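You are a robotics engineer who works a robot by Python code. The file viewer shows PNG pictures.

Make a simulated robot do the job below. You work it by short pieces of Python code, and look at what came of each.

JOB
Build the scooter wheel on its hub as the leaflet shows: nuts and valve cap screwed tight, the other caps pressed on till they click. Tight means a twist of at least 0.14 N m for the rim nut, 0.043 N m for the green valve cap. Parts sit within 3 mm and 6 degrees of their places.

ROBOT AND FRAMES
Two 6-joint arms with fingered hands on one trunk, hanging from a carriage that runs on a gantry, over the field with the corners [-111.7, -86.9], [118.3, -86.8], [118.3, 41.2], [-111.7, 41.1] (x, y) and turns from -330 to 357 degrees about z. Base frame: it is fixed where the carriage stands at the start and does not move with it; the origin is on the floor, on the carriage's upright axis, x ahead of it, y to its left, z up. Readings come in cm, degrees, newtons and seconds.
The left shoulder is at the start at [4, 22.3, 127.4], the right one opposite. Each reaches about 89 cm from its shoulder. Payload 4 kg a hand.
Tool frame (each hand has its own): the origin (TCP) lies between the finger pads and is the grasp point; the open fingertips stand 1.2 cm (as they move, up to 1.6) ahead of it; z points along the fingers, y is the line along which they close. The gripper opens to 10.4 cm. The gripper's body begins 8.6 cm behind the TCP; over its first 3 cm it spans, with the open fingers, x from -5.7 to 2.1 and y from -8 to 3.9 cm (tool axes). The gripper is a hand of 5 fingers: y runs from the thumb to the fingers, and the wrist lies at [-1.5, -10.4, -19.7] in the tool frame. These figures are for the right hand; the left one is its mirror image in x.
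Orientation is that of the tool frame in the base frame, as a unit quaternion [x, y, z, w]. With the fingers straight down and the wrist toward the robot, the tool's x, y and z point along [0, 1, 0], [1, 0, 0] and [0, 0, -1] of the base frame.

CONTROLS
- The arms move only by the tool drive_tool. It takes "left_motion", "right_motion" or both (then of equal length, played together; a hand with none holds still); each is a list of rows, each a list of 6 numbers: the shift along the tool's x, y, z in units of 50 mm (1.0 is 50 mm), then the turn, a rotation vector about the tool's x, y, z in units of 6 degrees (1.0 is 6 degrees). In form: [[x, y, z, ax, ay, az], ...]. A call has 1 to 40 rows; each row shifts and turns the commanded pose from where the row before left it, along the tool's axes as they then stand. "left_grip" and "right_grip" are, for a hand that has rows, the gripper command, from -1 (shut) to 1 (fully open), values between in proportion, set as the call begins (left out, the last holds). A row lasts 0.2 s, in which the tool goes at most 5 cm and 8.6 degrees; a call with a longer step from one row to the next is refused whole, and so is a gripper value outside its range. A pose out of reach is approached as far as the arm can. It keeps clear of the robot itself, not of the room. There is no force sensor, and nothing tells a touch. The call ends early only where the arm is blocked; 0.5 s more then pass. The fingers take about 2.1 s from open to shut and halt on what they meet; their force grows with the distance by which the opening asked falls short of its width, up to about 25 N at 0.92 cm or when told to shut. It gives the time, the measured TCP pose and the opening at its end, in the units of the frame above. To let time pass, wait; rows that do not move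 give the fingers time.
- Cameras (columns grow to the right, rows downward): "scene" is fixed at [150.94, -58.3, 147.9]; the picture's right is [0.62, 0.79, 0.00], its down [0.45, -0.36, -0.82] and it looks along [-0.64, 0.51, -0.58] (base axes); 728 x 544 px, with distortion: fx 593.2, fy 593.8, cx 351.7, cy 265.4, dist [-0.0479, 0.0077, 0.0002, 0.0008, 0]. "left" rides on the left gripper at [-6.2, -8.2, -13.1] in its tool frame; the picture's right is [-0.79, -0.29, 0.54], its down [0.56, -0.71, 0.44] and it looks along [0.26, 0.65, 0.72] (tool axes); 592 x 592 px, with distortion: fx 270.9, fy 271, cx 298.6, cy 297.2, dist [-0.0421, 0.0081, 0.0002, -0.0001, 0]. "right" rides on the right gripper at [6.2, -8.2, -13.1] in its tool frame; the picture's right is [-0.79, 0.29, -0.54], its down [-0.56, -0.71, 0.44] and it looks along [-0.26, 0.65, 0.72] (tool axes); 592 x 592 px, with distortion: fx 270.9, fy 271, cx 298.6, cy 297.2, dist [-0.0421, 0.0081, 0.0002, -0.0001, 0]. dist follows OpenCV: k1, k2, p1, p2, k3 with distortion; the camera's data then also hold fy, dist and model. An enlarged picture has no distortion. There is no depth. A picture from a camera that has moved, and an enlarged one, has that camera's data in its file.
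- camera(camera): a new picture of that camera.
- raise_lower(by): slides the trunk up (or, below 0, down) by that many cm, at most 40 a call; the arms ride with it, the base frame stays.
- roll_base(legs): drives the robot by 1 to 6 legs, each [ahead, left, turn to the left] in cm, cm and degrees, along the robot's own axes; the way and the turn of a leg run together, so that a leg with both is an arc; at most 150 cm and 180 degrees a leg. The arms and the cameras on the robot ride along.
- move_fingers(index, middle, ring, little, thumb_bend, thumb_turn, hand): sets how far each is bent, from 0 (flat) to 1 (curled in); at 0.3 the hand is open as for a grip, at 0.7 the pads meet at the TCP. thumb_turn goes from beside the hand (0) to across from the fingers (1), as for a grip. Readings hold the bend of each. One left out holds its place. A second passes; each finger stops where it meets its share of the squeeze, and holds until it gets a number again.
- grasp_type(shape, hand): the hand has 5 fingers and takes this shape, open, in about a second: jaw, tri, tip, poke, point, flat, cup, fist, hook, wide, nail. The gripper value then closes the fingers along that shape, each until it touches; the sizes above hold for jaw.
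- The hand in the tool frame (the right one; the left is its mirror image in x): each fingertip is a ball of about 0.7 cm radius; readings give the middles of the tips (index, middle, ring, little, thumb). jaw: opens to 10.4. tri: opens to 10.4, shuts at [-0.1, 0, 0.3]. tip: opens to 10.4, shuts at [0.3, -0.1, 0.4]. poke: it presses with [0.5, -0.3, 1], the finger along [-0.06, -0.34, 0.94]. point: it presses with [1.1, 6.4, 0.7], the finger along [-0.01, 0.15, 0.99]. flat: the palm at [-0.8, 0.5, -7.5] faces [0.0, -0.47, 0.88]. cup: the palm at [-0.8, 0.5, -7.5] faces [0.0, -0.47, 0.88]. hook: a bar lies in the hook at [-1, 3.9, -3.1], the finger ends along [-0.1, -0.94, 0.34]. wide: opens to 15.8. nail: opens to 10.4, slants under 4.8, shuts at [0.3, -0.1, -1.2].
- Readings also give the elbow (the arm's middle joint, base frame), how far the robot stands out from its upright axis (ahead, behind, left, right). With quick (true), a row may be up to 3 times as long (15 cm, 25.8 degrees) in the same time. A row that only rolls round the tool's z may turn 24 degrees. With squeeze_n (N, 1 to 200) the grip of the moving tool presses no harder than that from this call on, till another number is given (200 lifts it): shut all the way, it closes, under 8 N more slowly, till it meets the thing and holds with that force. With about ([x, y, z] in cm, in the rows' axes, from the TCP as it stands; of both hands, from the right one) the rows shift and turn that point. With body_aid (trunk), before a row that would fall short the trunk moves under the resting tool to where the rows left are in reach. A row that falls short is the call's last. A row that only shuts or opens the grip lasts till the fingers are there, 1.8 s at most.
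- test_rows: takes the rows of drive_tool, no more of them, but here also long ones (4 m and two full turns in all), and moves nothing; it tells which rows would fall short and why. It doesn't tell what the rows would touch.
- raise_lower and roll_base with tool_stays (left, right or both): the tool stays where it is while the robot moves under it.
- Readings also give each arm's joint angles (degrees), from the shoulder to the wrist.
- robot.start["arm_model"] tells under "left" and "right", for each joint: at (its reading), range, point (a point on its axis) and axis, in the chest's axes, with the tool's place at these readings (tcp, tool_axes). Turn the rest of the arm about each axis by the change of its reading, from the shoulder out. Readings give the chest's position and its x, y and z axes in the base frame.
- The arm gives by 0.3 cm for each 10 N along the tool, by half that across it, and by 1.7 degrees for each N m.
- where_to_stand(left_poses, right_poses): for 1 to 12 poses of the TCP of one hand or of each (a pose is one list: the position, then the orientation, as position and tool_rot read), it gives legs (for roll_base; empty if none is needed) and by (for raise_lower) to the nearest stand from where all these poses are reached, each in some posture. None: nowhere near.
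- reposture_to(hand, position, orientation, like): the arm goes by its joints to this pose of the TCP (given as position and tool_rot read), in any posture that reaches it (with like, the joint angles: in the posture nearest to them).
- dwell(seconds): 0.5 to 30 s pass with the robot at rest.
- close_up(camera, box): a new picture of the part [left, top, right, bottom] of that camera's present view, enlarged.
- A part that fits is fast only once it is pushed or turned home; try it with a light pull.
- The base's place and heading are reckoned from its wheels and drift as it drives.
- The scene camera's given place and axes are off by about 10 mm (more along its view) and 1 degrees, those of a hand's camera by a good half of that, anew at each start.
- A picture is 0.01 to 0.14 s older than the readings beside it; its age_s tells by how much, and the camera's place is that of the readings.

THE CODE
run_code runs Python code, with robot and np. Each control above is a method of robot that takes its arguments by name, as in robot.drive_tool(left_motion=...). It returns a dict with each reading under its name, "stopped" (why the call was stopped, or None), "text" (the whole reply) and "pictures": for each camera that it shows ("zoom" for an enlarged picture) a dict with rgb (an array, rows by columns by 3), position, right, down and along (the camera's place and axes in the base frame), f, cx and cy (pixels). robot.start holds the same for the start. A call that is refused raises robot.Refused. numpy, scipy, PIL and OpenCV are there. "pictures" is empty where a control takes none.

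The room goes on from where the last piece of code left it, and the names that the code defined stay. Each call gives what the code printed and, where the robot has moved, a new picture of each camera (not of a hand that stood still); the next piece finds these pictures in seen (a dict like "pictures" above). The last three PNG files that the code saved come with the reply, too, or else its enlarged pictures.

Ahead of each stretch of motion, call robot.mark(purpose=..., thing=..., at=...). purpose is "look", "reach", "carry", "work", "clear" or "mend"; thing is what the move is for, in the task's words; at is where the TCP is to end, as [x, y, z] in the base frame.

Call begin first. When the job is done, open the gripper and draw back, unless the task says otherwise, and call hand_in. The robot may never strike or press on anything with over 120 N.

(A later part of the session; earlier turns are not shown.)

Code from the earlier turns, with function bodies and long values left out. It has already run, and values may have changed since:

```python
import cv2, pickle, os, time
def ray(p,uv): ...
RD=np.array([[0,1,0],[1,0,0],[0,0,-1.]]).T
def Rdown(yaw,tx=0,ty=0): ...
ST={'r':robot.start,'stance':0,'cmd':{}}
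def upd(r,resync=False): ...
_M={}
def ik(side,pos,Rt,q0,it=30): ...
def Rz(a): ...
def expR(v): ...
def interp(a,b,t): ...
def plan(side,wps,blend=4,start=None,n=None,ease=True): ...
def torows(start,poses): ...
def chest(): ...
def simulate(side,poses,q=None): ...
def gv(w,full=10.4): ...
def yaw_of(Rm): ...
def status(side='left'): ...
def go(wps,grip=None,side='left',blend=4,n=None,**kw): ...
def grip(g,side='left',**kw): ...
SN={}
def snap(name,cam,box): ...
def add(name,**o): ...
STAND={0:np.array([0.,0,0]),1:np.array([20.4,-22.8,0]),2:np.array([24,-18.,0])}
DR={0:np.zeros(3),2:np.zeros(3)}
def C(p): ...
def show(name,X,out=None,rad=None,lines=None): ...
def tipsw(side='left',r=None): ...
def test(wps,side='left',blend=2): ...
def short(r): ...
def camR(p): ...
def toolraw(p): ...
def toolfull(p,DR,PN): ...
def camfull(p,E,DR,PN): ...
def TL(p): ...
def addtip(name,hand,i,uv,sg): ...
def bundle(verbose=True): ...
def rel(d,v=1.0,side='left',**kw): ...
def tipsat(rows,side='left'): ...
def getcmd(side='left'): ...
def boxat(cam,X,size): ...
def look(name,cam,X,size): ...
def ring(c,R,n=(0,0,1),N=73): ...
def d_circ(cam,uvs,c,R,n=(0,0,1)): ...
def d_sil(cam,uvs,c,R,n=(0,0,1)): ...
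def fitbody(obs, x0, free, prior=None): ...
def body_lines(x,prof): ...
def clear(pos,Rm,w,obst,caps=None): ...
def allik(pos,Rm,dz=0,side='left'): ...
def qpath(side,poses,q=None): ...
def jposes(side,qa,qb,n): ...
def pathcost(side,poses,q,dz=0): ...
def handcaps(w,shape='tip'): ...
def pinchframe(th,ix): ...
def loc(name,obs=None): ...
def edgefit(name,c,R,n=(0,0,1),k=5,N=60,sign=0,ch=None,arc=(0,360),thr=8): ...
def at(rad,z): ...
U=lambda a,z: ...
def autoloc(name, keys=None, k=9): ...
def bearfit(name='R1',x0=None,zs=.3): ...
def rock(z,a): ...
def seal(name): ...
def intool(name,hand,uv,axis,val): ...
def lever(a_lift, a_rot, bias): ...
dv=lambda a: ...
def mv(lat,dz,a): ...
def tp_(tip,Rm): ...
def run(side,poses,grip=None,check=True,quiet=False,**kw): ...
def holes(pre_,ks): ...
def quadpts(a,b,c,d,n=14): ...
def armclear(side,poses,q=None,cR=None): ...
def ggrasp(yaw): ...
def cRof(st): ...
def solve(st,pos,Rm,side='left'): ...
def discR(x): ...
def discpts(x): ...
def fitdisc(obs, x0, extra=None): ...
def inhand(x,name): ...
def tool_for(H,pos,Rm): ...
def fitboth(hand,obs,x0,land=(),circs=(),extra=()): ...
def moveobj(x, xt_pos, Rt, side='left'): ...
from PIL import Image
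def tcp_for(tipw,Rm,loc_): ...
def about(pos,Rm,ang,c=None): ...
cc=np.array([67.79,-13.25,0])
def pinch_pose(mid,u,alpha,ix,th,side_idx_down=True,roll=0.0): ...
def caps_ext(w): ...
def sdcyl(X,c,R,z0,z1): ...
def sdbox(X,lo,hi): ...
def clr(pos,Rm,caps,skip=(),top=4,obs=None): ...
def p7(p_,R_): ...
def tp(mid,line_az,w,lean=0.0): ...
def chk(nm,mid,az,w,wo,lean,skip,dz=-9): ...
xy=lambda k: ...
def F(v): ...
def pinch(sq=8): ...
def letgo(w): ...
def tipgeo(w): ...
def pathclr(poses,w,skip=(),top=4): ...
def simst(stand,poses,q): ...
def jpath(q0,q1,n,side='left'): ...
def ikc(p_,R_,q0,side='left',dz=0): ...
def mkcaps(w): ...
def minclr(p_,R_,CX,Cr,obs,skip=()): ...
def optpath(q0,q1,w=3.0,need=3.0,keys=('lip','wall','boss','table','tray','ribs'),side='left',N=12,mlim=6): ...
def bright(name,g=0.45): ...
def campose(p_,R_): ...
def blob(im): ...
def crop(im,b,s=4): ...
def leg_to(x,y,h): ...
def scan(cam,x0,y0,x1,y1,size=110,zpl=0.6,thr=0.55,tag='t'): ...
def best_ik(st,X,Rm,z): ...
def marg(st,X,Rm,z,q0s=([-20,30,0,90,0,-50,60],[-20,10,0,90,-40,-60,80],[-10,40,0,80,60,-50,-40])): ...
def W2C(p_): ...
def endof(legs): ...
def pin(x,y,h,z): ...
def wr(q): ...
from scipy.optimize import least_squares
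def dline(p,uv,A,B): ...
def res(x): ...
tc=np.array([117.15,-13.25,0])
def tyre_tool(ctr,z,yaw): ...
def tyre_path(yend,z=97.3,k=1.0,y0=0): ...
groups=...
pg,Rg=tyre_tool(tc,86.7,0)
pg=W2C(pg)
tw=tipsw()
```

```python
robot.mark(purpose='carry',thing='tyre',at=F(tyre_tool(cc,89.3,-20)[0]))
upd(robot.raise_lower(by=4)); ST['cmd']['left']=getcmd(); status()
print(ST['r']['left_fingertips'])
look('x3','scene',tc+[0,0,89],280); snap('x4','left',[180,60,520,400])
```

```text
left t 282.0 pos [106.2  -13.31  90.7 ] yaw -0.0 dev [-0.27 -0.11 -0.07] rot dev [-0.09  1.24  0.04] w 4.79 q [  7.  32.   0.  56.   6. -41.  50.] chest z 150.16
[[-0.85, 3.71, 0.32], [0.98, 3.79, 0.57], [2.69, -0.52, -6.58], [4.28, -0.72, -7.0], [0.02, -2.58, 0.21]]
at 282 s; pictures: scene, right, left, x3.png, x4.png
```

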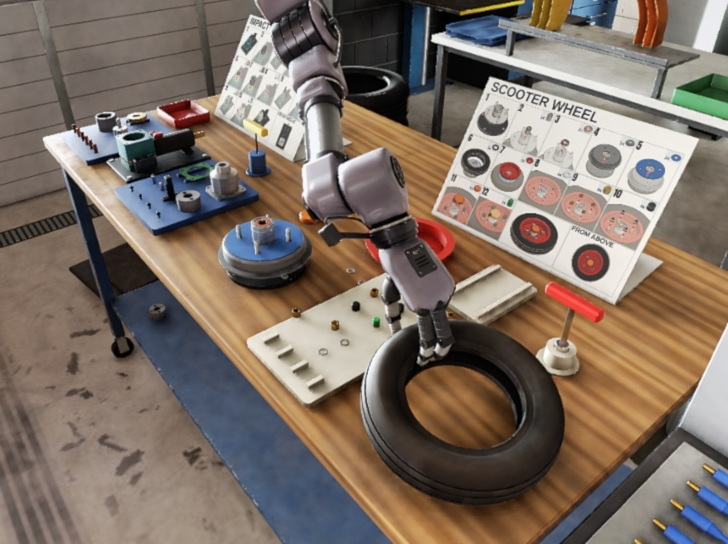

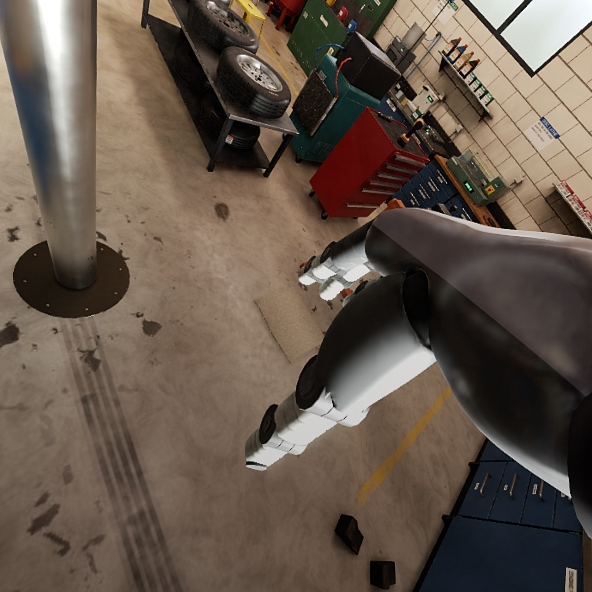

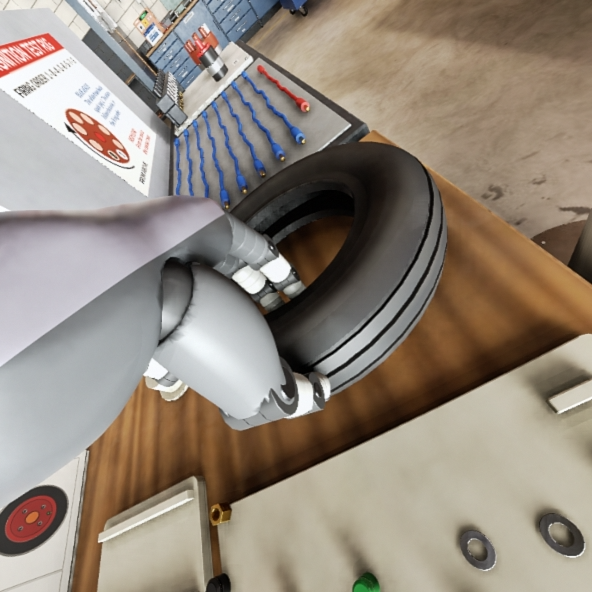

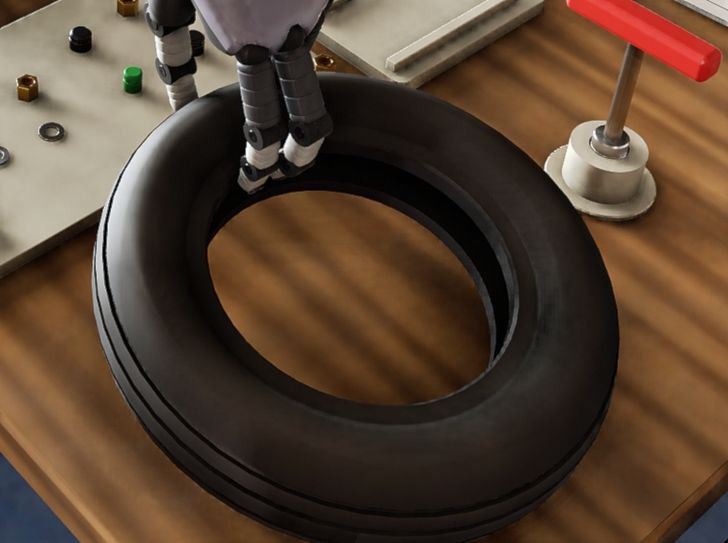

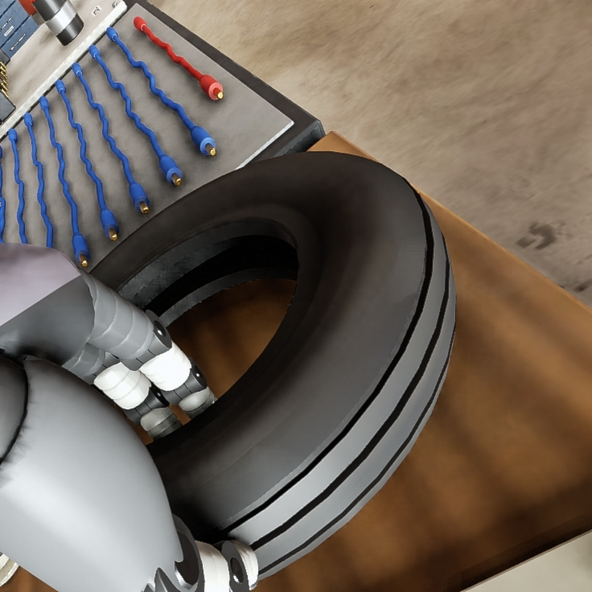

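```python
TY={'A':(7.8,2.18),'B':(7.8,1.1),'Cc':(7.8,-1.1),'D':(7.8,-2.18),'M':(13.05,0.0),'U':(12.75,1.33),'L':(12.75,-1.33)}
def fittyre(obs,x0):
    def res(x):
        n=expR(np.radians([x[3],x[4],0]))[:,2]; r=[]
        for k,nm,uvs in obs: r+=list(d_circ(C(SN[nm]),np.array(uvs,float),x[:3]+n*TY[k][1],TY[k][0],n))
        return np.array(r)
    s=least_squares(res,np.array(x0,float),loss='soft_l1',f_scale=2); print('tyre',s.x.round(2),s.fun.round(0)); return s.x
def showtyre(nm,x):
    n=expR(np.radians([x[3],x[4],0]))[:,2]; show(nm,[x[:3]],out=nm+'o',lines=[ring(x[:3]+n*h,R_,n) for k,(R_,h) in TY.items() if k in 'AMUD'])
xt=fittyre([('A','x3',[(395,405),(260,350),(208,255),(517,290)]),('U','x3',[(107,250),(200,420),(400,510),(560,460)]),('D','x3',[(330,191),(440,230),(490,320)]),('U','x4',[(235,520),(330,440),(410,320),(430,230)]),('M','x4',[(260,547),(350,462),(425,345),(447,260)])],[116.7,-13.2,87.3,0,10])
n=expR(np.radians([xt[3],xt[4],0]))[:,2]; print('lowest z',xt[2]-10.5*np.hypot(*n[:2])-3.3*n[2])
showtyre('x3',xt); showtyre('x4',xt)
```

```text
tyre [116.82 -13.52  87.94  -0.69   9.1 ] [ 6.  3. -1. -2. -4. -8. -1. -2. -3.  6. -0. -1.  1.  2.  2.  3. -4. -4.  1.]
lowest z 83.01792599434123
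at 282 s; pictures: x3o.png, x4o.png
```

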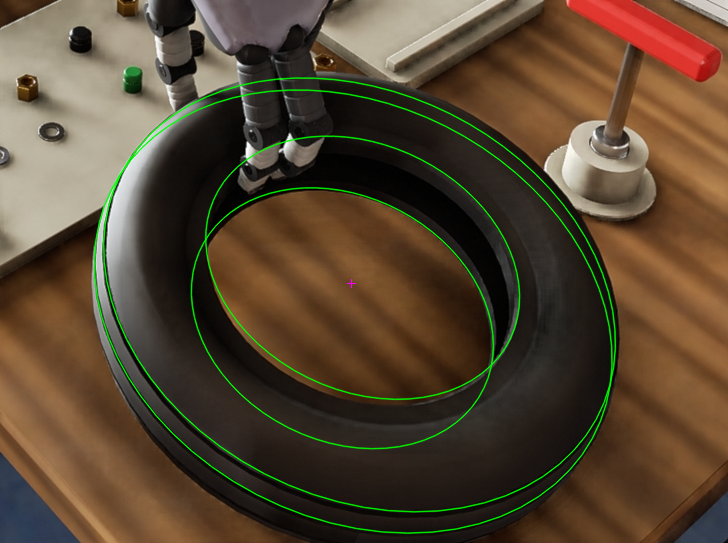

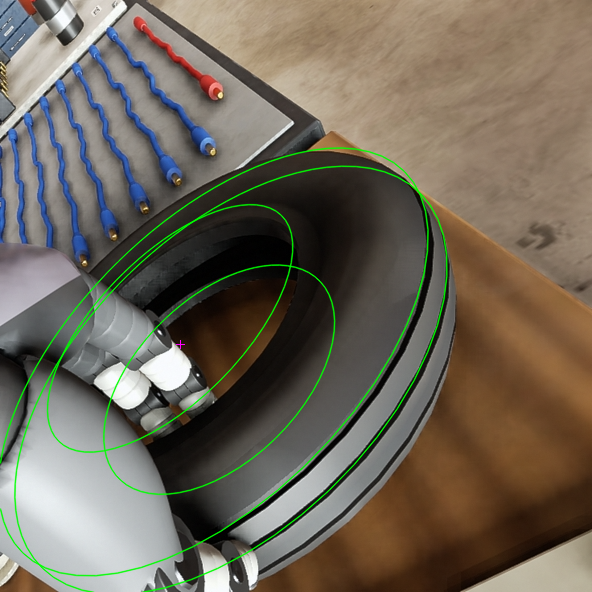

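```python
tw=tipsw()
look('x5','scene',(tw[0]+tw[1])/2,50); bright('x5',0.5)
look('x6','left',tw[4]+[1,0,0],130); bright('x6',0.7)
```

```text
at 282 s; pictures: x5b.png, x6.png, x6b.png
```

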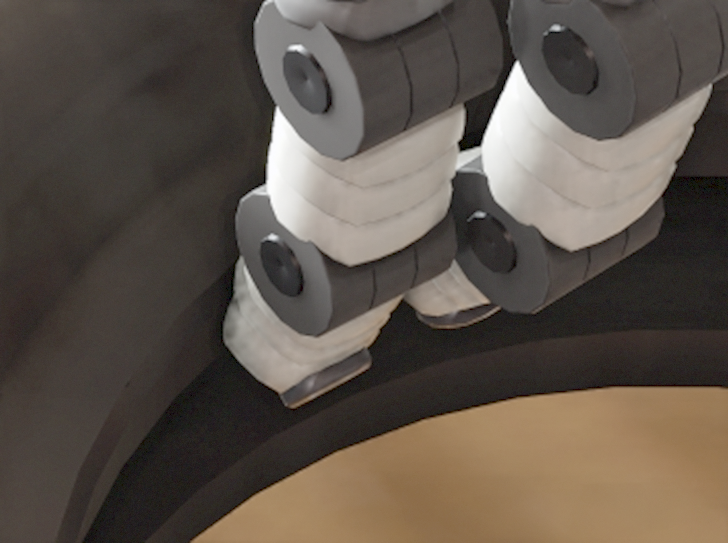

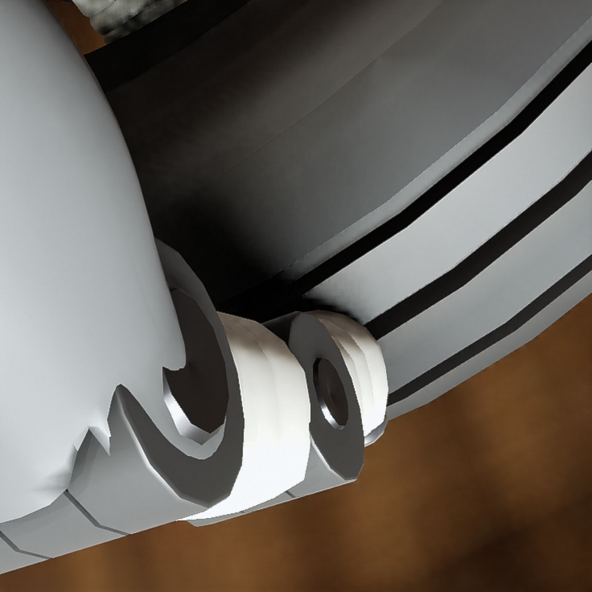

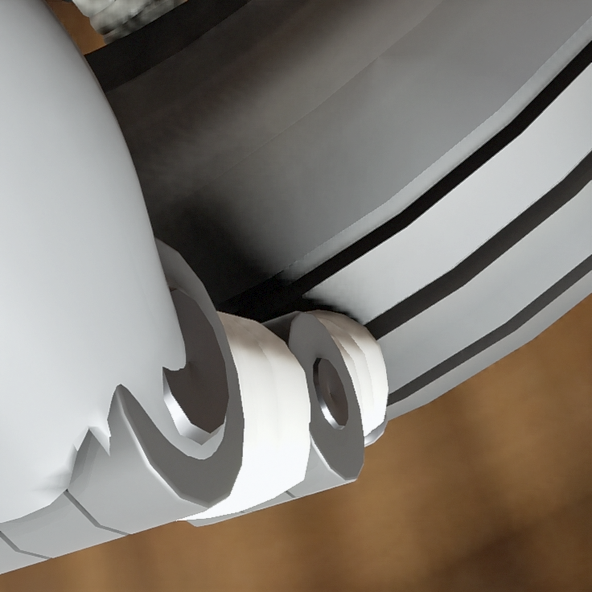

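```python
upd(robot.raise_lower(by=3)); ST['cmd']['left']=getcmd(); status()
print(ST['r']['left_fingertips'])
snap('x7','left',[180,60,520,400]); look('x8','scene',tc+[0,0,89],300)
Image.fromarray(np.dstack([SN['x4']['rgb'].mean(2),SN['x7']['rgb'].mean(2),SN['x7']['rgb'].mean(2)]).astype(np.uint8)).save('cmp.png')
```

```text
left t 283.0 pos [106.28 -13.33  93.68] yaw -0.2 dev [-0.21 -0.1  -0.07] rot dev [-0.18  0.19 -0.12] w 4.81 q [  6.  32.   0.  57.   4. -40.  51.] chest z 152.97
[[-0.85, 3.71, 0.32], [1.01, 3.66, 0.51], [2.73, -0.41, -6.59], [4.29, -0.7, -7.05], [-0.12, -2.7, 0.21]]
at 283 s; pictures: scene, right, left, x7.png, x8.png, cmp.png
```

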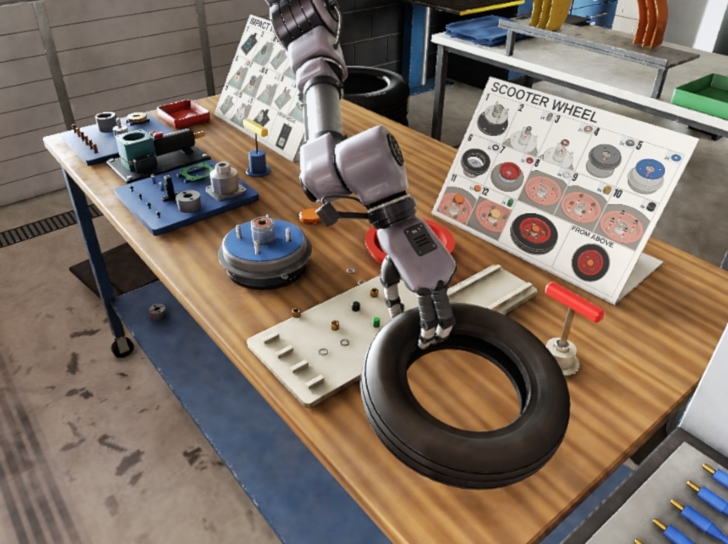

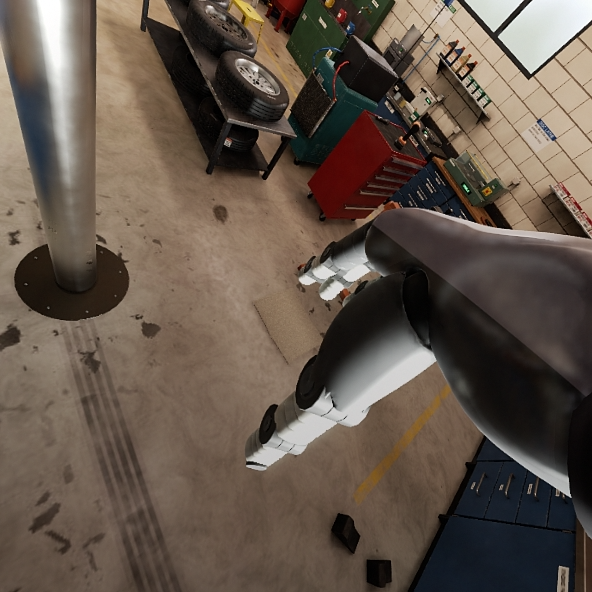

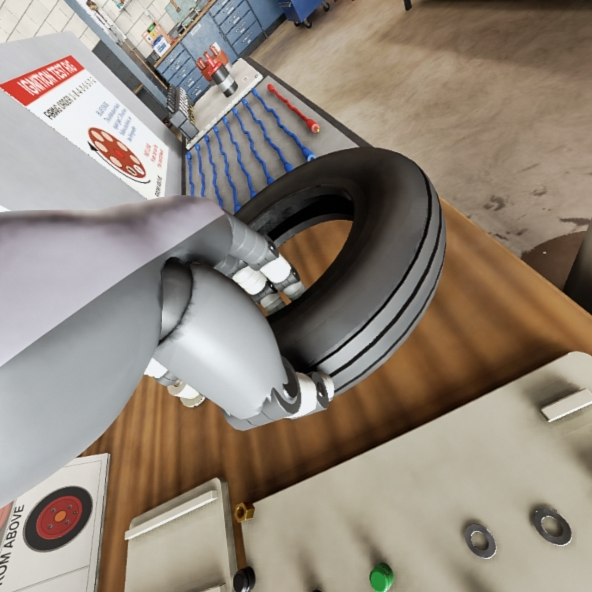

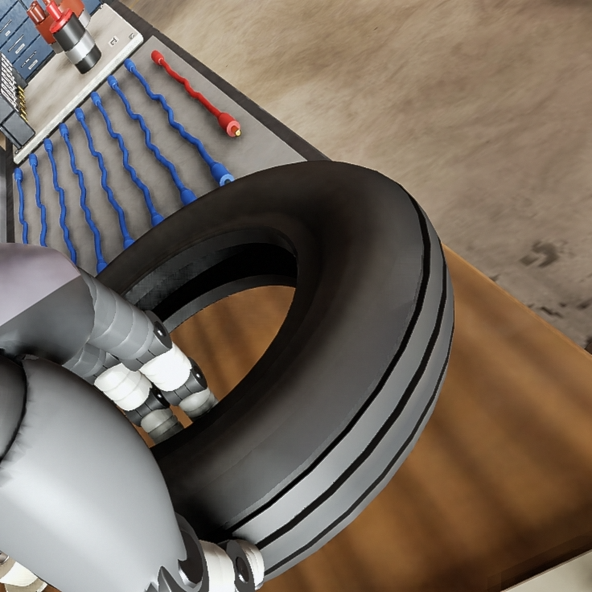

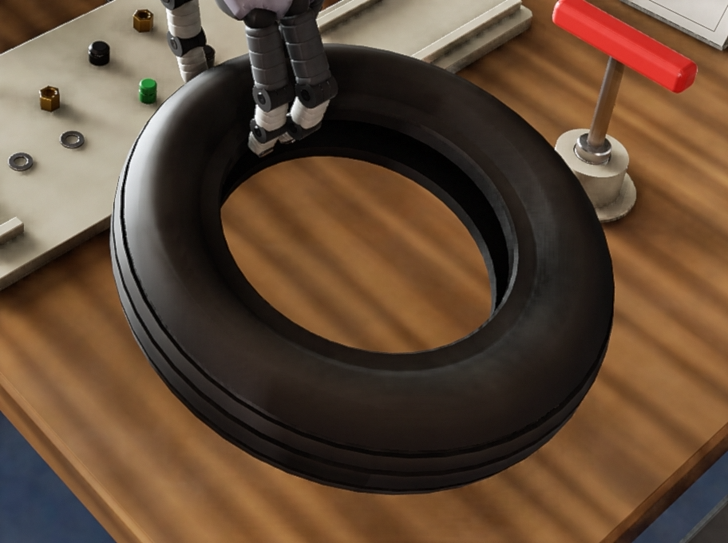

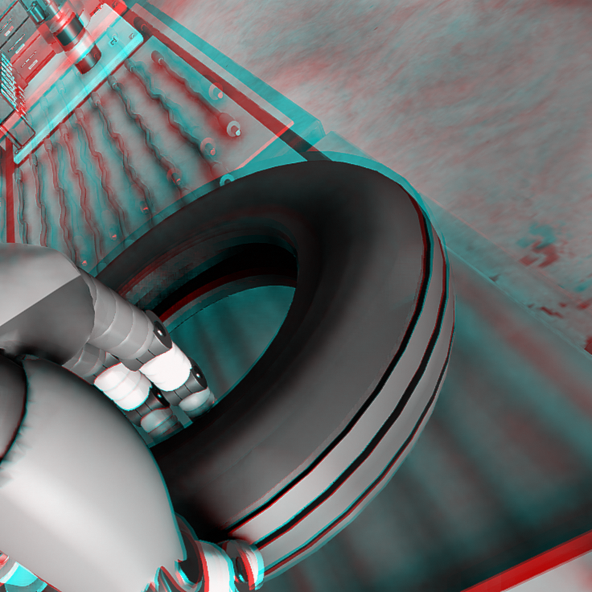

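```python
xt=fittyre([('A','x8',[(400,352),(270,305),(221,205),(519,250)]),('U','x8',[(122,210),(210,372),(400,453),(550,405)]),('D','x8',[(330,156),(440,192),(494,280)]),('U','x7',[(233,525),(330,441),(405,325),(427,240)]),('M','x7',[(262,547),(350,464),(422,350),(444,265)]),('A','x7',[(140,283),(200,243),(250,228),(290,240)]),('D','x7',[(200,312),(250,289),(290,286)])],[116.7,-13.2,90.3,0,12])
showtyre('x7',xt); showtyre('x8',xt)
def tyR(x): return expR(np.radians([x[3],x[4],0]))
tp_,tR_=TL('x7'); HT=(tR_.T@(xt[:3]-tp_),tR_.T@tyR(xt)); print(HT[0])
def tyre_tool2(ctr,yaw): return tool_for(HT,np.array(ctr,float),Rz(yaw))
for st in [(17,-20.3,-43),(14,-20.3,-43),(17,-20.3,-50)]:
  for y in (-20,0,15):
    print(st,y,[(z,[best_ik(st,*tyre_tool2(cc+[0,0,zz],y),z) for zz in (96.2,88)]) for z in (146,152)])
```

```text
tyre [116.48 -13.11  90.59   0.76  11.71] [  1.   5.  -0.   2.   2.  -3.  -3.  -7. -10.   2.   5.   1.   1.  -2.   4.   0.  -5.  -6.   2.  -2.  -2.  -2.   3.   0.   1.   0.]
[ 0.25 10.28  3.07]
(17, -20.3, -43) -20 [(146, [[-54, 15, 124, -35, -33, 62], [-47, 12, 104, -50, -22, 77]]), (152, [[-49, 13, 110, -44, -25, 71], [-42, 14, 88, -76, -16, 106]])]
(17, -20.3, -43) 0 [(146, [[-43, -9, 123, -47, -45, 59], [-40, -4, 104, -58, -37, 79]]), (152, [[-41, -5, 109, -54, -39, 73], [-35, -1, 89, -69, -33, 96]])]
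(17, -20.3, -43) 15 [(146, [[-35, -19, 117, -59, -54, 67], [-32, -12, 100, -64, -49, 86]]), (152, [[-33, -13, 105, -63, -51, 81], [-29, -8, 86, -70, -46, 100]])]
(14, -20.3, -43) -20 [(146, [[-51, 21, 122, -31, -36, 64], [-44, 15, 104, -43, -24, 73]]), (152, [[-46, 16, 109, -38, -27, 69], [-38, 16, 87, -67, -16, 99]])]
(14, -20.3, -43) 0 [(146, [[-39, -3, 122, -42, -49, 59], [-36, 0, 103, -52, -40, 77]]), (152, [[-37, -1, 108, -49, -42, 72], [-32, 2, 88, -63, -34, 93]])]
(14, -20.3, -43) 15 [(146, [[-30, -13, 116, -54, -59, 67], [-29, -8, 99, -60, -52, 84]]), (152, [[-29, -9, 104, -58, -54, 79], [-25, -5, 85, -66, -47, 97]])]
(17, -20.3, -50) -20 [(146, [[-62, 22, 122, -50, -35, 89], [-53, 17, 103, -64, -26, 102]]), (152, [[-56, 18, 108, -59, -28, 97], [-47, 17, 88, -82, -21, 121]])]
(17, -20.3, -50) 0 [(146, [[-49, -3, 123, -50, -48, 73], [-45, 0, 105, -60, -41, 91]]), (152, [[-46, -1, 110, -57, -43, 86], [-40, 2, 90, -69, -37, 105]])]
(17, -20.3, -50) 15 [(146, [[-39, -13, 120, -58, -59, 76], [-36, -8, 102, -62, -54, 93]]), (152, [[-37, -9, 107, -61, -55, 88], [-32, -5, 88, -67, -50, 105]])]
at 283 s; pictures: x7o.png, x8o.png
```

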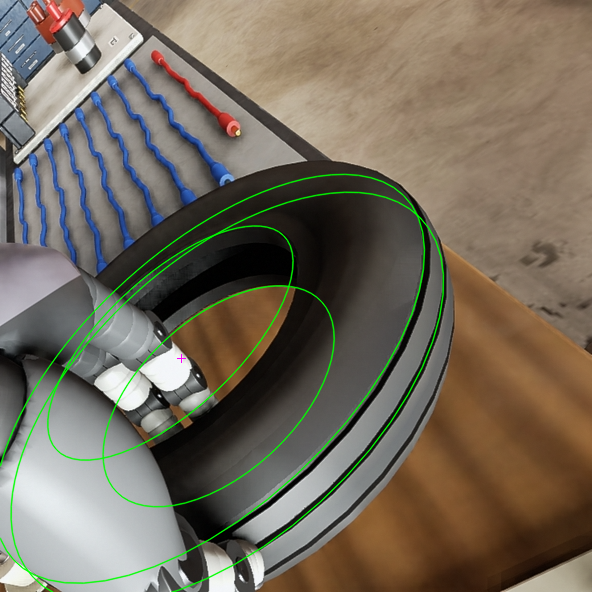

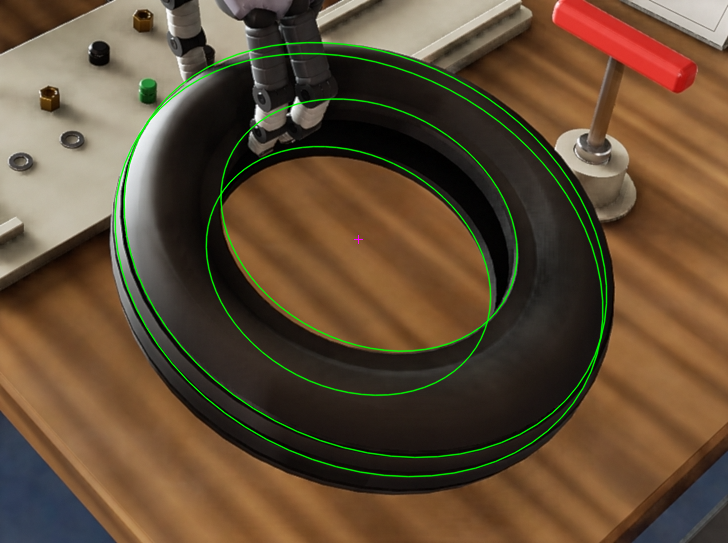

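```python
def tyre_sil(nm,thr=14,step=12):
    im=cv2.GaussianBlur(SN[nm]['rgb'].astype(np.float32),(0,0),1.2); 
    br=((im[...,0]-im[...,2])>thr)&((im[...,0]-im[...,2])>0.33*im[...,0])
    dark=(~br)&(im.mean(2)<125)
    m=cv2.morphologyEx(dark.astype(np.uint8),cv2.MORPH_OPEN,np.ones((5,5),np.uint8))
    n,lab,stt,_=cv2.connectedComponentsWithStats(m); m=(lab==1+stt[1:,4].argmax()).astype(np.uint8)
    near=cv2.dilate(br.astype(np.uint8),np.ones((5,5),np.uint8))
    cs,_=cv2.findContours(m,cv2.RETR_LIST,cv2.CHAIN_APPROX_NONE); pts_=np.vstack([c_[:,0] for c_ in cs if len(c_)>150])
    pts_=pts_[near[pts_[:,1],pts_[:,0]]>0]; return pts_[::step].astype(float)
def prof(s):
    Ri,hb,Ro,hh,Rm,ne=s; t=np.linspace(0,np.pi/2,9)
    outer=np.c_[Rm+(Ro-Rm)*np.cos(t)**(2/ne),hh*np.sin(t)**(2/ne)]
    return np.vstack([outer,[[(Rm+Ri+1)/2,hb+(hh-hb)*0.75],[Ri+0.9,hb],[Ri,hb],[Ri,0]]])
def sil_res(cam,uv,x,s):
    pr=prof(s); n=tyR(x); o=cam['position']
    D=np.array([ray(cam,u)[1] for u in uv]); D/=np.linalg.norm(D,axis=1)[:,None]
    t0=(x[:3]-o)@D.T; T=t0[:,None]+np.linspace(-14,14,113)[None]
    X=(o+T[...,None]*D[:,None]-x[:3])@n; r=np.hypot(X[...,0],X[...,1]); z=np.abs(X[...,2])
    e=np.diff(pr,axis=0); nn=np.c_[e[:,1],-e[:,0]]; nn/=np.linalg.norm(nn,axis=1)[:,None]
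    keep=[i for i in range(len(e)) if i!=len(e)-2]
    d1=np.max([(r-pr[i,0])*nn[i,0]+(z-pr[i,1])*nn[i,1] for i in range(len(e)-2)]+[s[0]-r],0)
    d2=np.maximum(np.maximum(s[0]-r,z-s[1]),r-s[4])
    return np.minimum(d1,d2).min(1)
def fit_sil(views,x0s,s0,freeS=True,extra=None):
    cams={nm:C(SN[nm]) for v in views for nm in v}; U={nm:tyre_sil(nm) for nm in cams}
    for i,v in enumerate(views):
        for nm in v: U[nm]=U[nm][np.abs(sil_res(cams[nm],U[nm],np.array(x0s[i],float),s0))<0.7]
    def res(v):
        s=v[5*len(views):] if freeS else s0; r=[sil_res(cams[nm],U[nm],v[5*i:5*i+5],s)/0.04 for i,vw in enumerate(views) for nm in vw]
        if extra: r.append(extra(v,s))
        return np.concatenate(r)
    s=least_squares(res,np.r_[np.concatenate(x0s),s0 if freeS else []],loss='soft_l1',f_scale=1.0,diff_step=1e-4,max_nfev=40)
    print(s.x.round(2),'n',{k:len(u) for k,u in U.items()},'med',np.median(np.abs(s.fun))*0.04); return s.x,U
S0=np.array([7.75,2.25,13.15,3.3,10.4,2.3])
v,U=fit_sil([['ty2','x1','tyL'],['x7','x8']],[[117.15,-13.25,85.35,0,0],xt],S0,extra=lambda v,s:np.r_[v[3:5]/0.05,(v[2]-s[3]-82.05)/0.03,(s-S0)/np.array([.3,.3,.3,.3,.3,.3])])
for nm in ('x8','x7'):
    im=SN[nm]['rgb'].copy()
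    for u in U[nm]: cv2.circle(im,tuple(int(a) for a in u),2,(0,255,0),-1)
    Image.fromarray(im).save(nm+'o.png')
```

```text
[117.24 -13.25  85.31  -0.12  -0.06 116.56 -13.24  90.37   1.93   9.74   7.69   2.22  13.16   3.29  10.78   2.04] n {'ty2': 152, 'x1': 65, 'tyL': 77, 'x7': 49, 'x8': 132} med 0.04325879944988621
at 283 s; pictures: x8o.png, x7o.png
```

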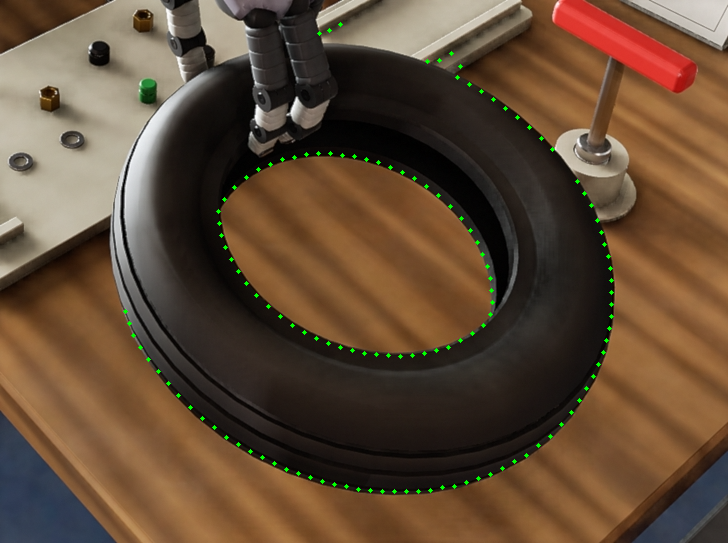

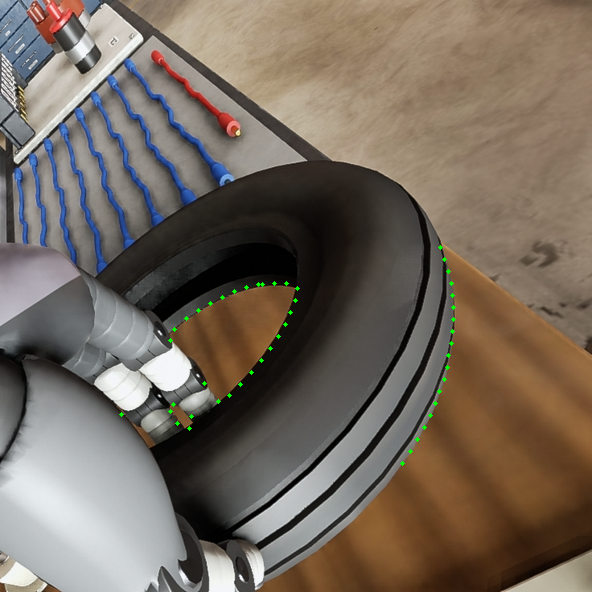

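```python
TS=v[10:]; xt=v[5:10]
HT=(tR_.T@(xt[:3]-tp_),tR_.T@tyR(xt)); print(HT[0])
def tyre_tool2(ctr,yaw):
    p_,R_=tool_for(HT,np.array(ctr,float),Rz(yaw)); return W2C(p_),R_
a1=tyre_tool2([113,-15,95.3],-2); a1=(a1[0],interp(ST['cmd']['left'],a1,0.6)[1]); a2=tyre_tool2([98,-19.5,96.4],-11)
ps=plan('left',[(a1[0],a1[1],1.8,3),(a2[0],a2[1],2.6,3)],4); print(len(ps),simulate('left',ps))
run('left',ps)
lg=leg_to(15,-20.3,-45); print(lg)
r=robot.roll_base(legs=[lg]); upd(r); print(r['robot x, y, heading'],r['chest position'])
ST['cmd']['left']=getcmd(); ST['stance']=5; STAND[5]=np.array([15,-20.3,0.]); DR[5]=np.array([0.03,0.0,0.0]); status()
snap('y1','left',[180,60,520,400]); look('y2','scene',np.array([80,-13,93]),300)
```

```text
[ 0.12 10.36  3.29]
10 {'ok': True, 'margin': np.float64(39.4), 'jump': np.float64(6.8), 'elbow_z': 123, 'q': array([-27.,  23.,   0., 100., -23., -44.,  70.])}
cmd resync [-0.15  0.07 -0.15] [-0.01  0.01 -0.01]
left t 285.8 pos [ 87.54 -17.3   98.02] yaw -11.1 dev [ 0.23 -0.01  0.24] rot dev [-0.01  0.01 -0.12] w 1.74 q [-27.  23.   0. 100. -23. -44.  70.] chest z 153.03
[-9.447836876942477, -11.53917124058005, 5.921426658000506]
[14.92, -20.37, -44.8] [15.06, -20.51, 152.96]
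left t 288.3 pos [ 72.17 -12.3   97.97] yaw -5.3 dev [ 0.09  0.08 -0.03] rot dev [-0.    0.02 -0.1 ] w 0.02 q [-27.  23.   0. 100. -23. -44.  70.] chest z 152.96
at 293 s; pictures: scene, right, left, y1.png, y2.png
```

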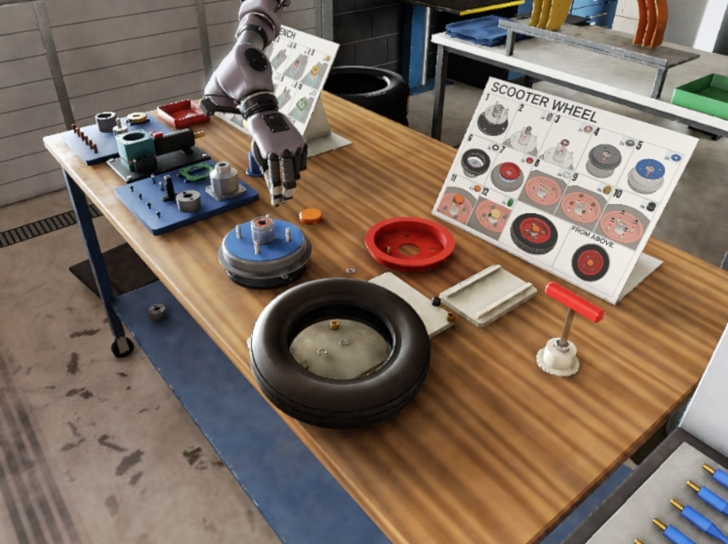

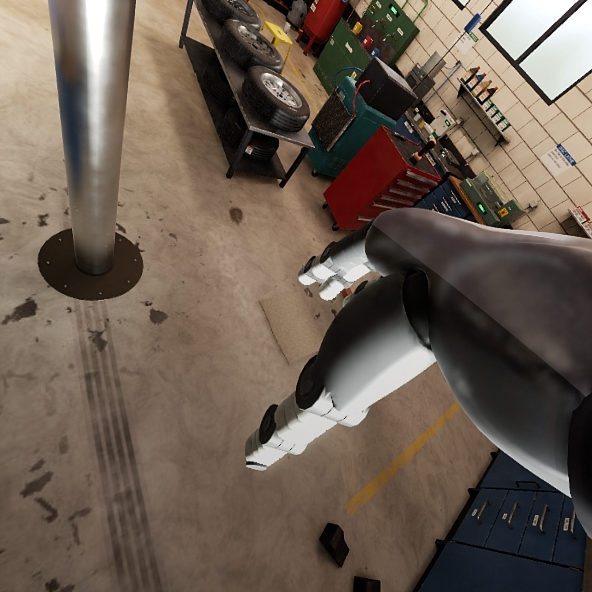

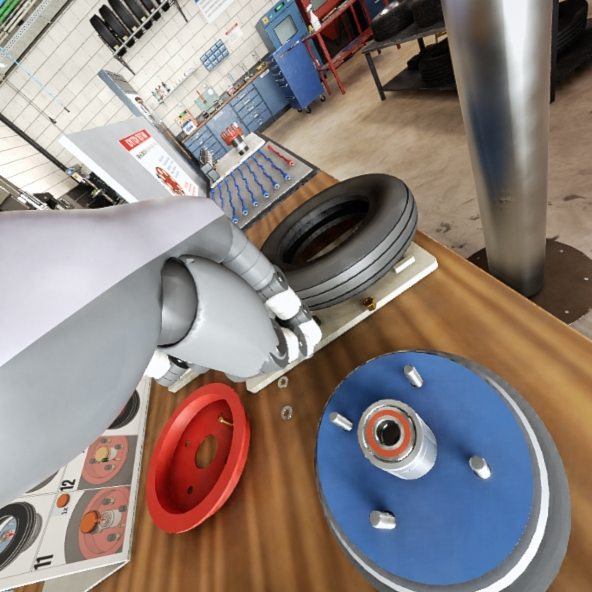

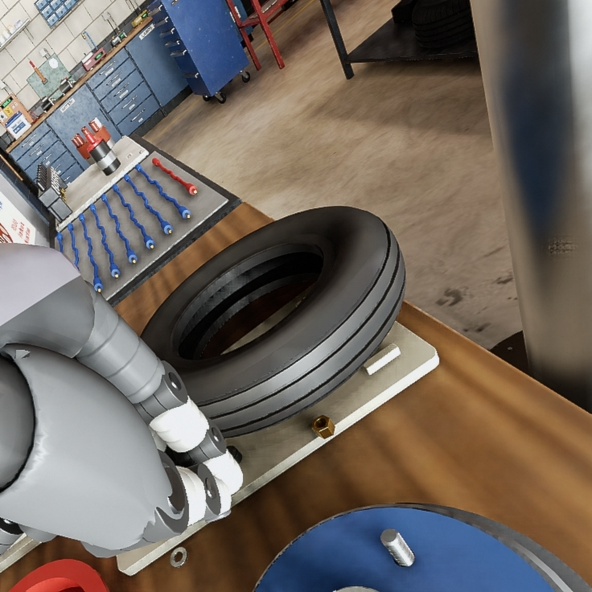

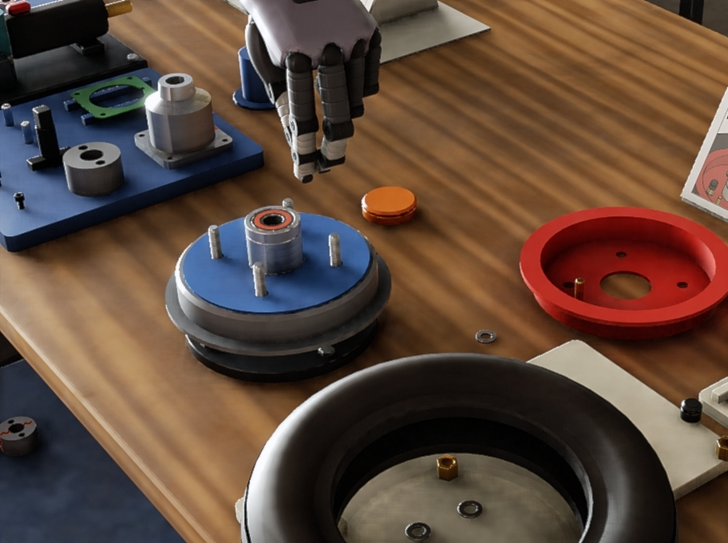

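```python
look('y3','scene',np.array([97,-14,85]),250)
snap('y4','left',[230,230,450,450]); bright('y4',0.7)
```

```text
at 296 s; pictures: y3.png, y4.png, y4b.png
```

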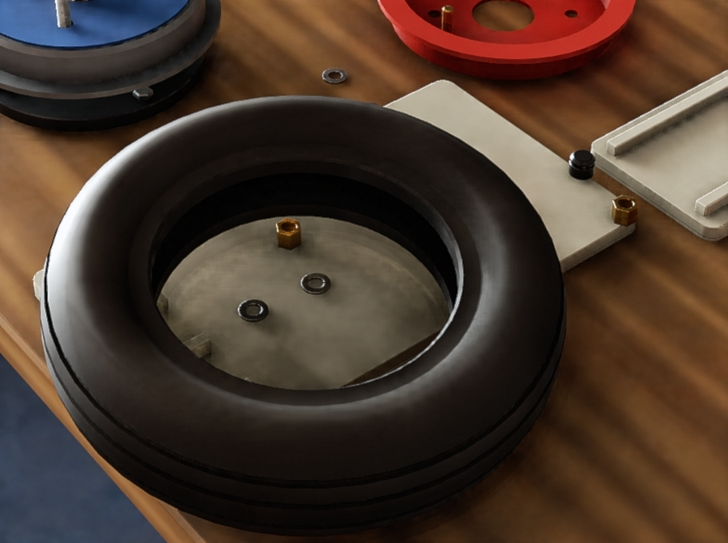

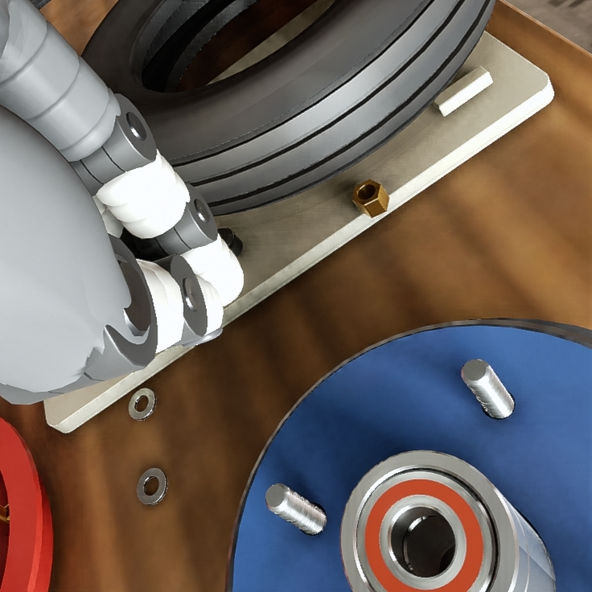

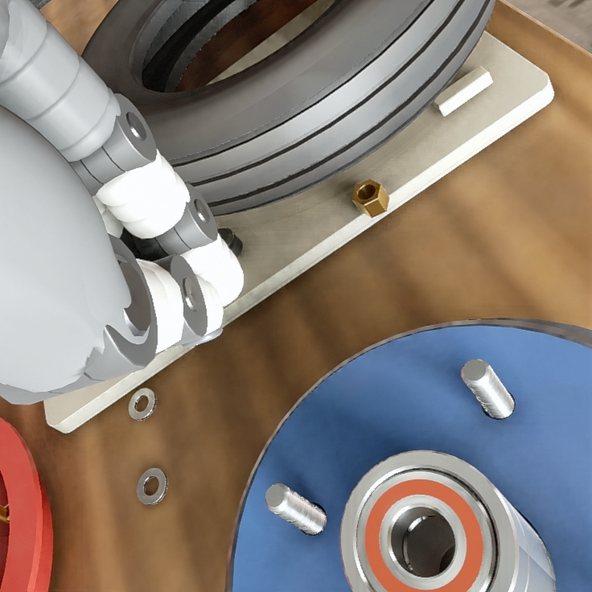

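```python
def tyre_sil(nm,thr=14,step=12):
    im=cv2.GaussianBlur(SN[nm]['rgb'].astype(np.float32),(0,0),1.2); mean=im.mean(2)
    br=(((im[...,0]-im[...,2])>thr)&((im[...,0]-im[...,2])>0.33*im[...,0]))|((im[...,0]-im[...,2]>13)&(mean>75))|((im[...,2]-im[...,0])>25)
    dark=(~br)&(mean<150)
    m=cv2.morphologyEx(dark.astype(np.uint8),cv2.MORPH_OPEN,np.ones((5,5),np.uint8))
    n,lab,stt,_=cv2.connectedComponentsWithStats(m); m=(lab==1+stt[1:,4].argmax()).astype(np.uint8)
    near=cv2.dilate(br.astype(np.uint8),np.ones((5,5),np.uint8))
    cs,_=cv2.findContours(m,cv2.RETR_LIST,cv2.CHAIN_APPROX_NONE); pts_=np.vstack([c_[:,0] for c_ in cs if len(c_)>150])
    pts_=pts_[near[pts_[:,1],pts_[:,0]]>0]; return pts_[::step].astype(float)
TY={'A':(7.68,2.22),'B':(7.68,1.1),'Cc':(7.68,-1.1),'D':(7.68,-2.22),'M':(13.1,0.0),'U':(12.85,1.33),'L':(12.85,-1.33)}
xt=fittyre([('A','y3',[(320,389),(200,355),(153,280),(463,280)]),('U','y3',[(48,310),(150,430),(330,483),(500,420)]),('D','y3',[(300,216),(200,240),(420,272)]),('U','y1',[(215,400),(300,362),(370,295),(390,240)])],[98,-19,87.5,0,0])
v,U=fit_sil([['y3','y1']],[xt],TS,freeS=False); xt=v[:5]; showtyre('y3',xt); showtyre('y1',xt)
for D in (38,44,50):
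  for dz in (-56,-62):
    print(D,dz,ik('left',np.array([D,10.6,dz]),Rdown(-90),[0,10,0,80,60,-60,-60])[0].round(),ik('right',np.array([D,-10.6,dz]),Rdown(90),[0,10,0,80,60,-60,-60]),)
print(robot.start['right_joint angles'],robot.start['left_joint angles'],_M['right'][5])
```

```text
tyre [ 97.75 -18.7   86.83  -1.28   5.77] [ 9.  8. -0.  3. -1. -9. -1. -4.  0.  0. -3. -7.  0.  3. -0.]
[ 97.76 -18.6   86.45   0.82   6.12] n {'y3': 156, 'y1': 35} med 0.04646687022729257
38 -56 [  2. -11.   0.  96.  27. -97. -86.] (array([  1.81, -10.53,   0.  ,  96.  ,  26.68, -96.82, -86.23]), np.True_, np.float64(12.470449572144231))
38 -62 [  3.  -9.   0.  83.  28. -87. -91.] (array([  3.31,  -8.78,   0.  ,  83.36,  28.27, -86.8 , -91.16]), np.True_, np.float64(14.219743682994574))
44 -56 [ 12.  -9.   0.  84.  28. -94. -86.] (array([ 12.  ,  -8.8 ,   0.  ,  83.67,  28.43, -94.01, -85.8 ]), np.True_, np.float64(14.198274307816073))
44 -62 [ 14.  -7.   0.  70.  30. -84. -92.] (array([ 14.23,  -7.49,   0.  ,  69.66,  29.92, -83.68, -91.52]), np.True_, np.float64(15.513600978089311))
50 -56 [ 23.  -7.   0.  68.  30. -89. -87.] (array([ 23.36,  -7.33,   0.  ,  67.62,  30.22, -89.24, -87.09]), np.True_, np.float64(15.665742285868545))
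50 -62 [ 28.  -6.   0.  50.  32. -78. -94.] (array([ 27.75,  -6.31,   0.  ,  49.47,  32.21, -77.47, -94.35]), np.True_, np.float64(16.689068087179084))
[-6.9, 144.7, 0.0, 139.3, 71.0, -26.0, 84.9] [39.3, -9.4, 0.0, 103.4, -9.7, -105.5, -2.2] [[ -66.  170.]
 [ -23.  147.]
 [   0.    0.]
 [   2.  144.]
 [-164.  164.]
 [-115.  115.]
 [-172.  172.]]
at 296 s; pictures: y3o.png, y1o.png
```

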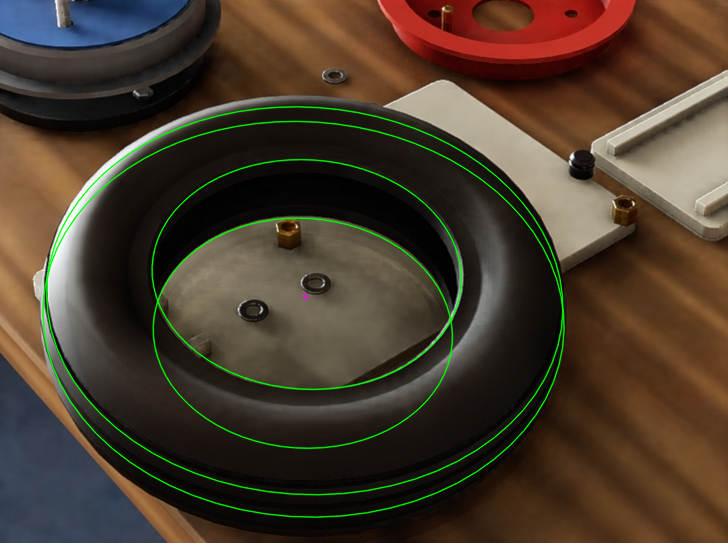

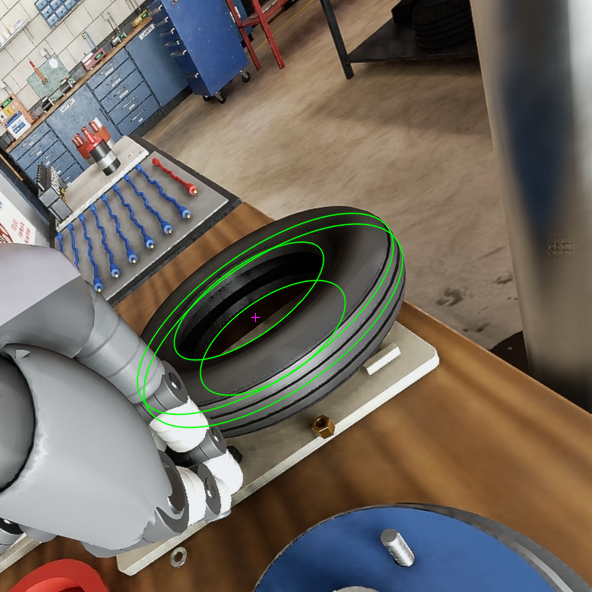

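```python
import time
r=robot.camera(camera='scene'); Image.fromarray(r['pictures']['scene']['rgb']).resize((1456,1088),Image.LANCZOS).save('sc.png')
look('t0','scene',(90,-10,85),200)
r=robot.camera(camera='left'); Image.fromarray(r['pictures']['left']['rgb']).resize((1184,1184),Image.LANCZOS).save('lf.png')
print({k:v for k,v in ST['r'].items() if k not in('pictures','text')})
print(RD)
```

```text
{'stopped': None, 'clock': 288.3, 'left_position': [72.17, -12.3, 97.97], 'left_tool_rot': [0.737, 0.67, 0.042, 0.075], 'left_grip_width': 0.02, 'left_shape': 'tri', 'left_bend': [0.7, 0.71, 1.0, 1.0, 0.7, 1.0], 'left_fingertips': [[-0.63, 0.48, 0.45], [1.03, 0.31, 0.22], [2.7, -0.51, -6.43], [4.29, -0.68, -6.9], [0.06, -0.02, 0.2]], 'left_joint angles': [-26.8, 23.0, 0.0, 100.1, -23.0, -43.6, 69.8], 'left_elbow': [35.09, 10.04, 123.28], 'right_position': [27.15, -73.36, 144.84], 'right_tool_rot': [0.924, 0.382, 0.001, 0.001], 'right_grip_width': 10.36, 'right_shape': 'jaw', 'right_bend': [0.3, 0.3, 0.3, 0.3, 0.3, 0.98], 'right_fingertips': [[1.08, 5.79, 0.23], [-1.07, 5.9, 0.41], [-3.08, 5.89, 0.01], [-5.42, 5.52, -1.75], [0.0, -5.88, 0.2]], 'right_joint angles': [-6.3, 145.5, 0.0, 139.2, 72.7, -25.5, 83.8], 'right_elbow': [-7.51, -57.07, 180.63], 'trunk travel left (down, up)': [-70.3, 9.7], 'robot x, y, heading': [14.92, -20.37, -44.8], 'stands out': [53.5, 14.2, 51.7, 49.4], 'chest position': [15.06, -20.51, 152.96], 'chest axes': [[0.7061, -0.7081, 0.0], [0.7081, 0.7061, 0.0], [0.0, 0.0, 1.0]]}
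[[ 0.  1.  0.]
 [ 1.  0.  0.]
 [ 0.  0. -1.]]
at 300 s; pictures: sc.png, t0.png, lf.png
```

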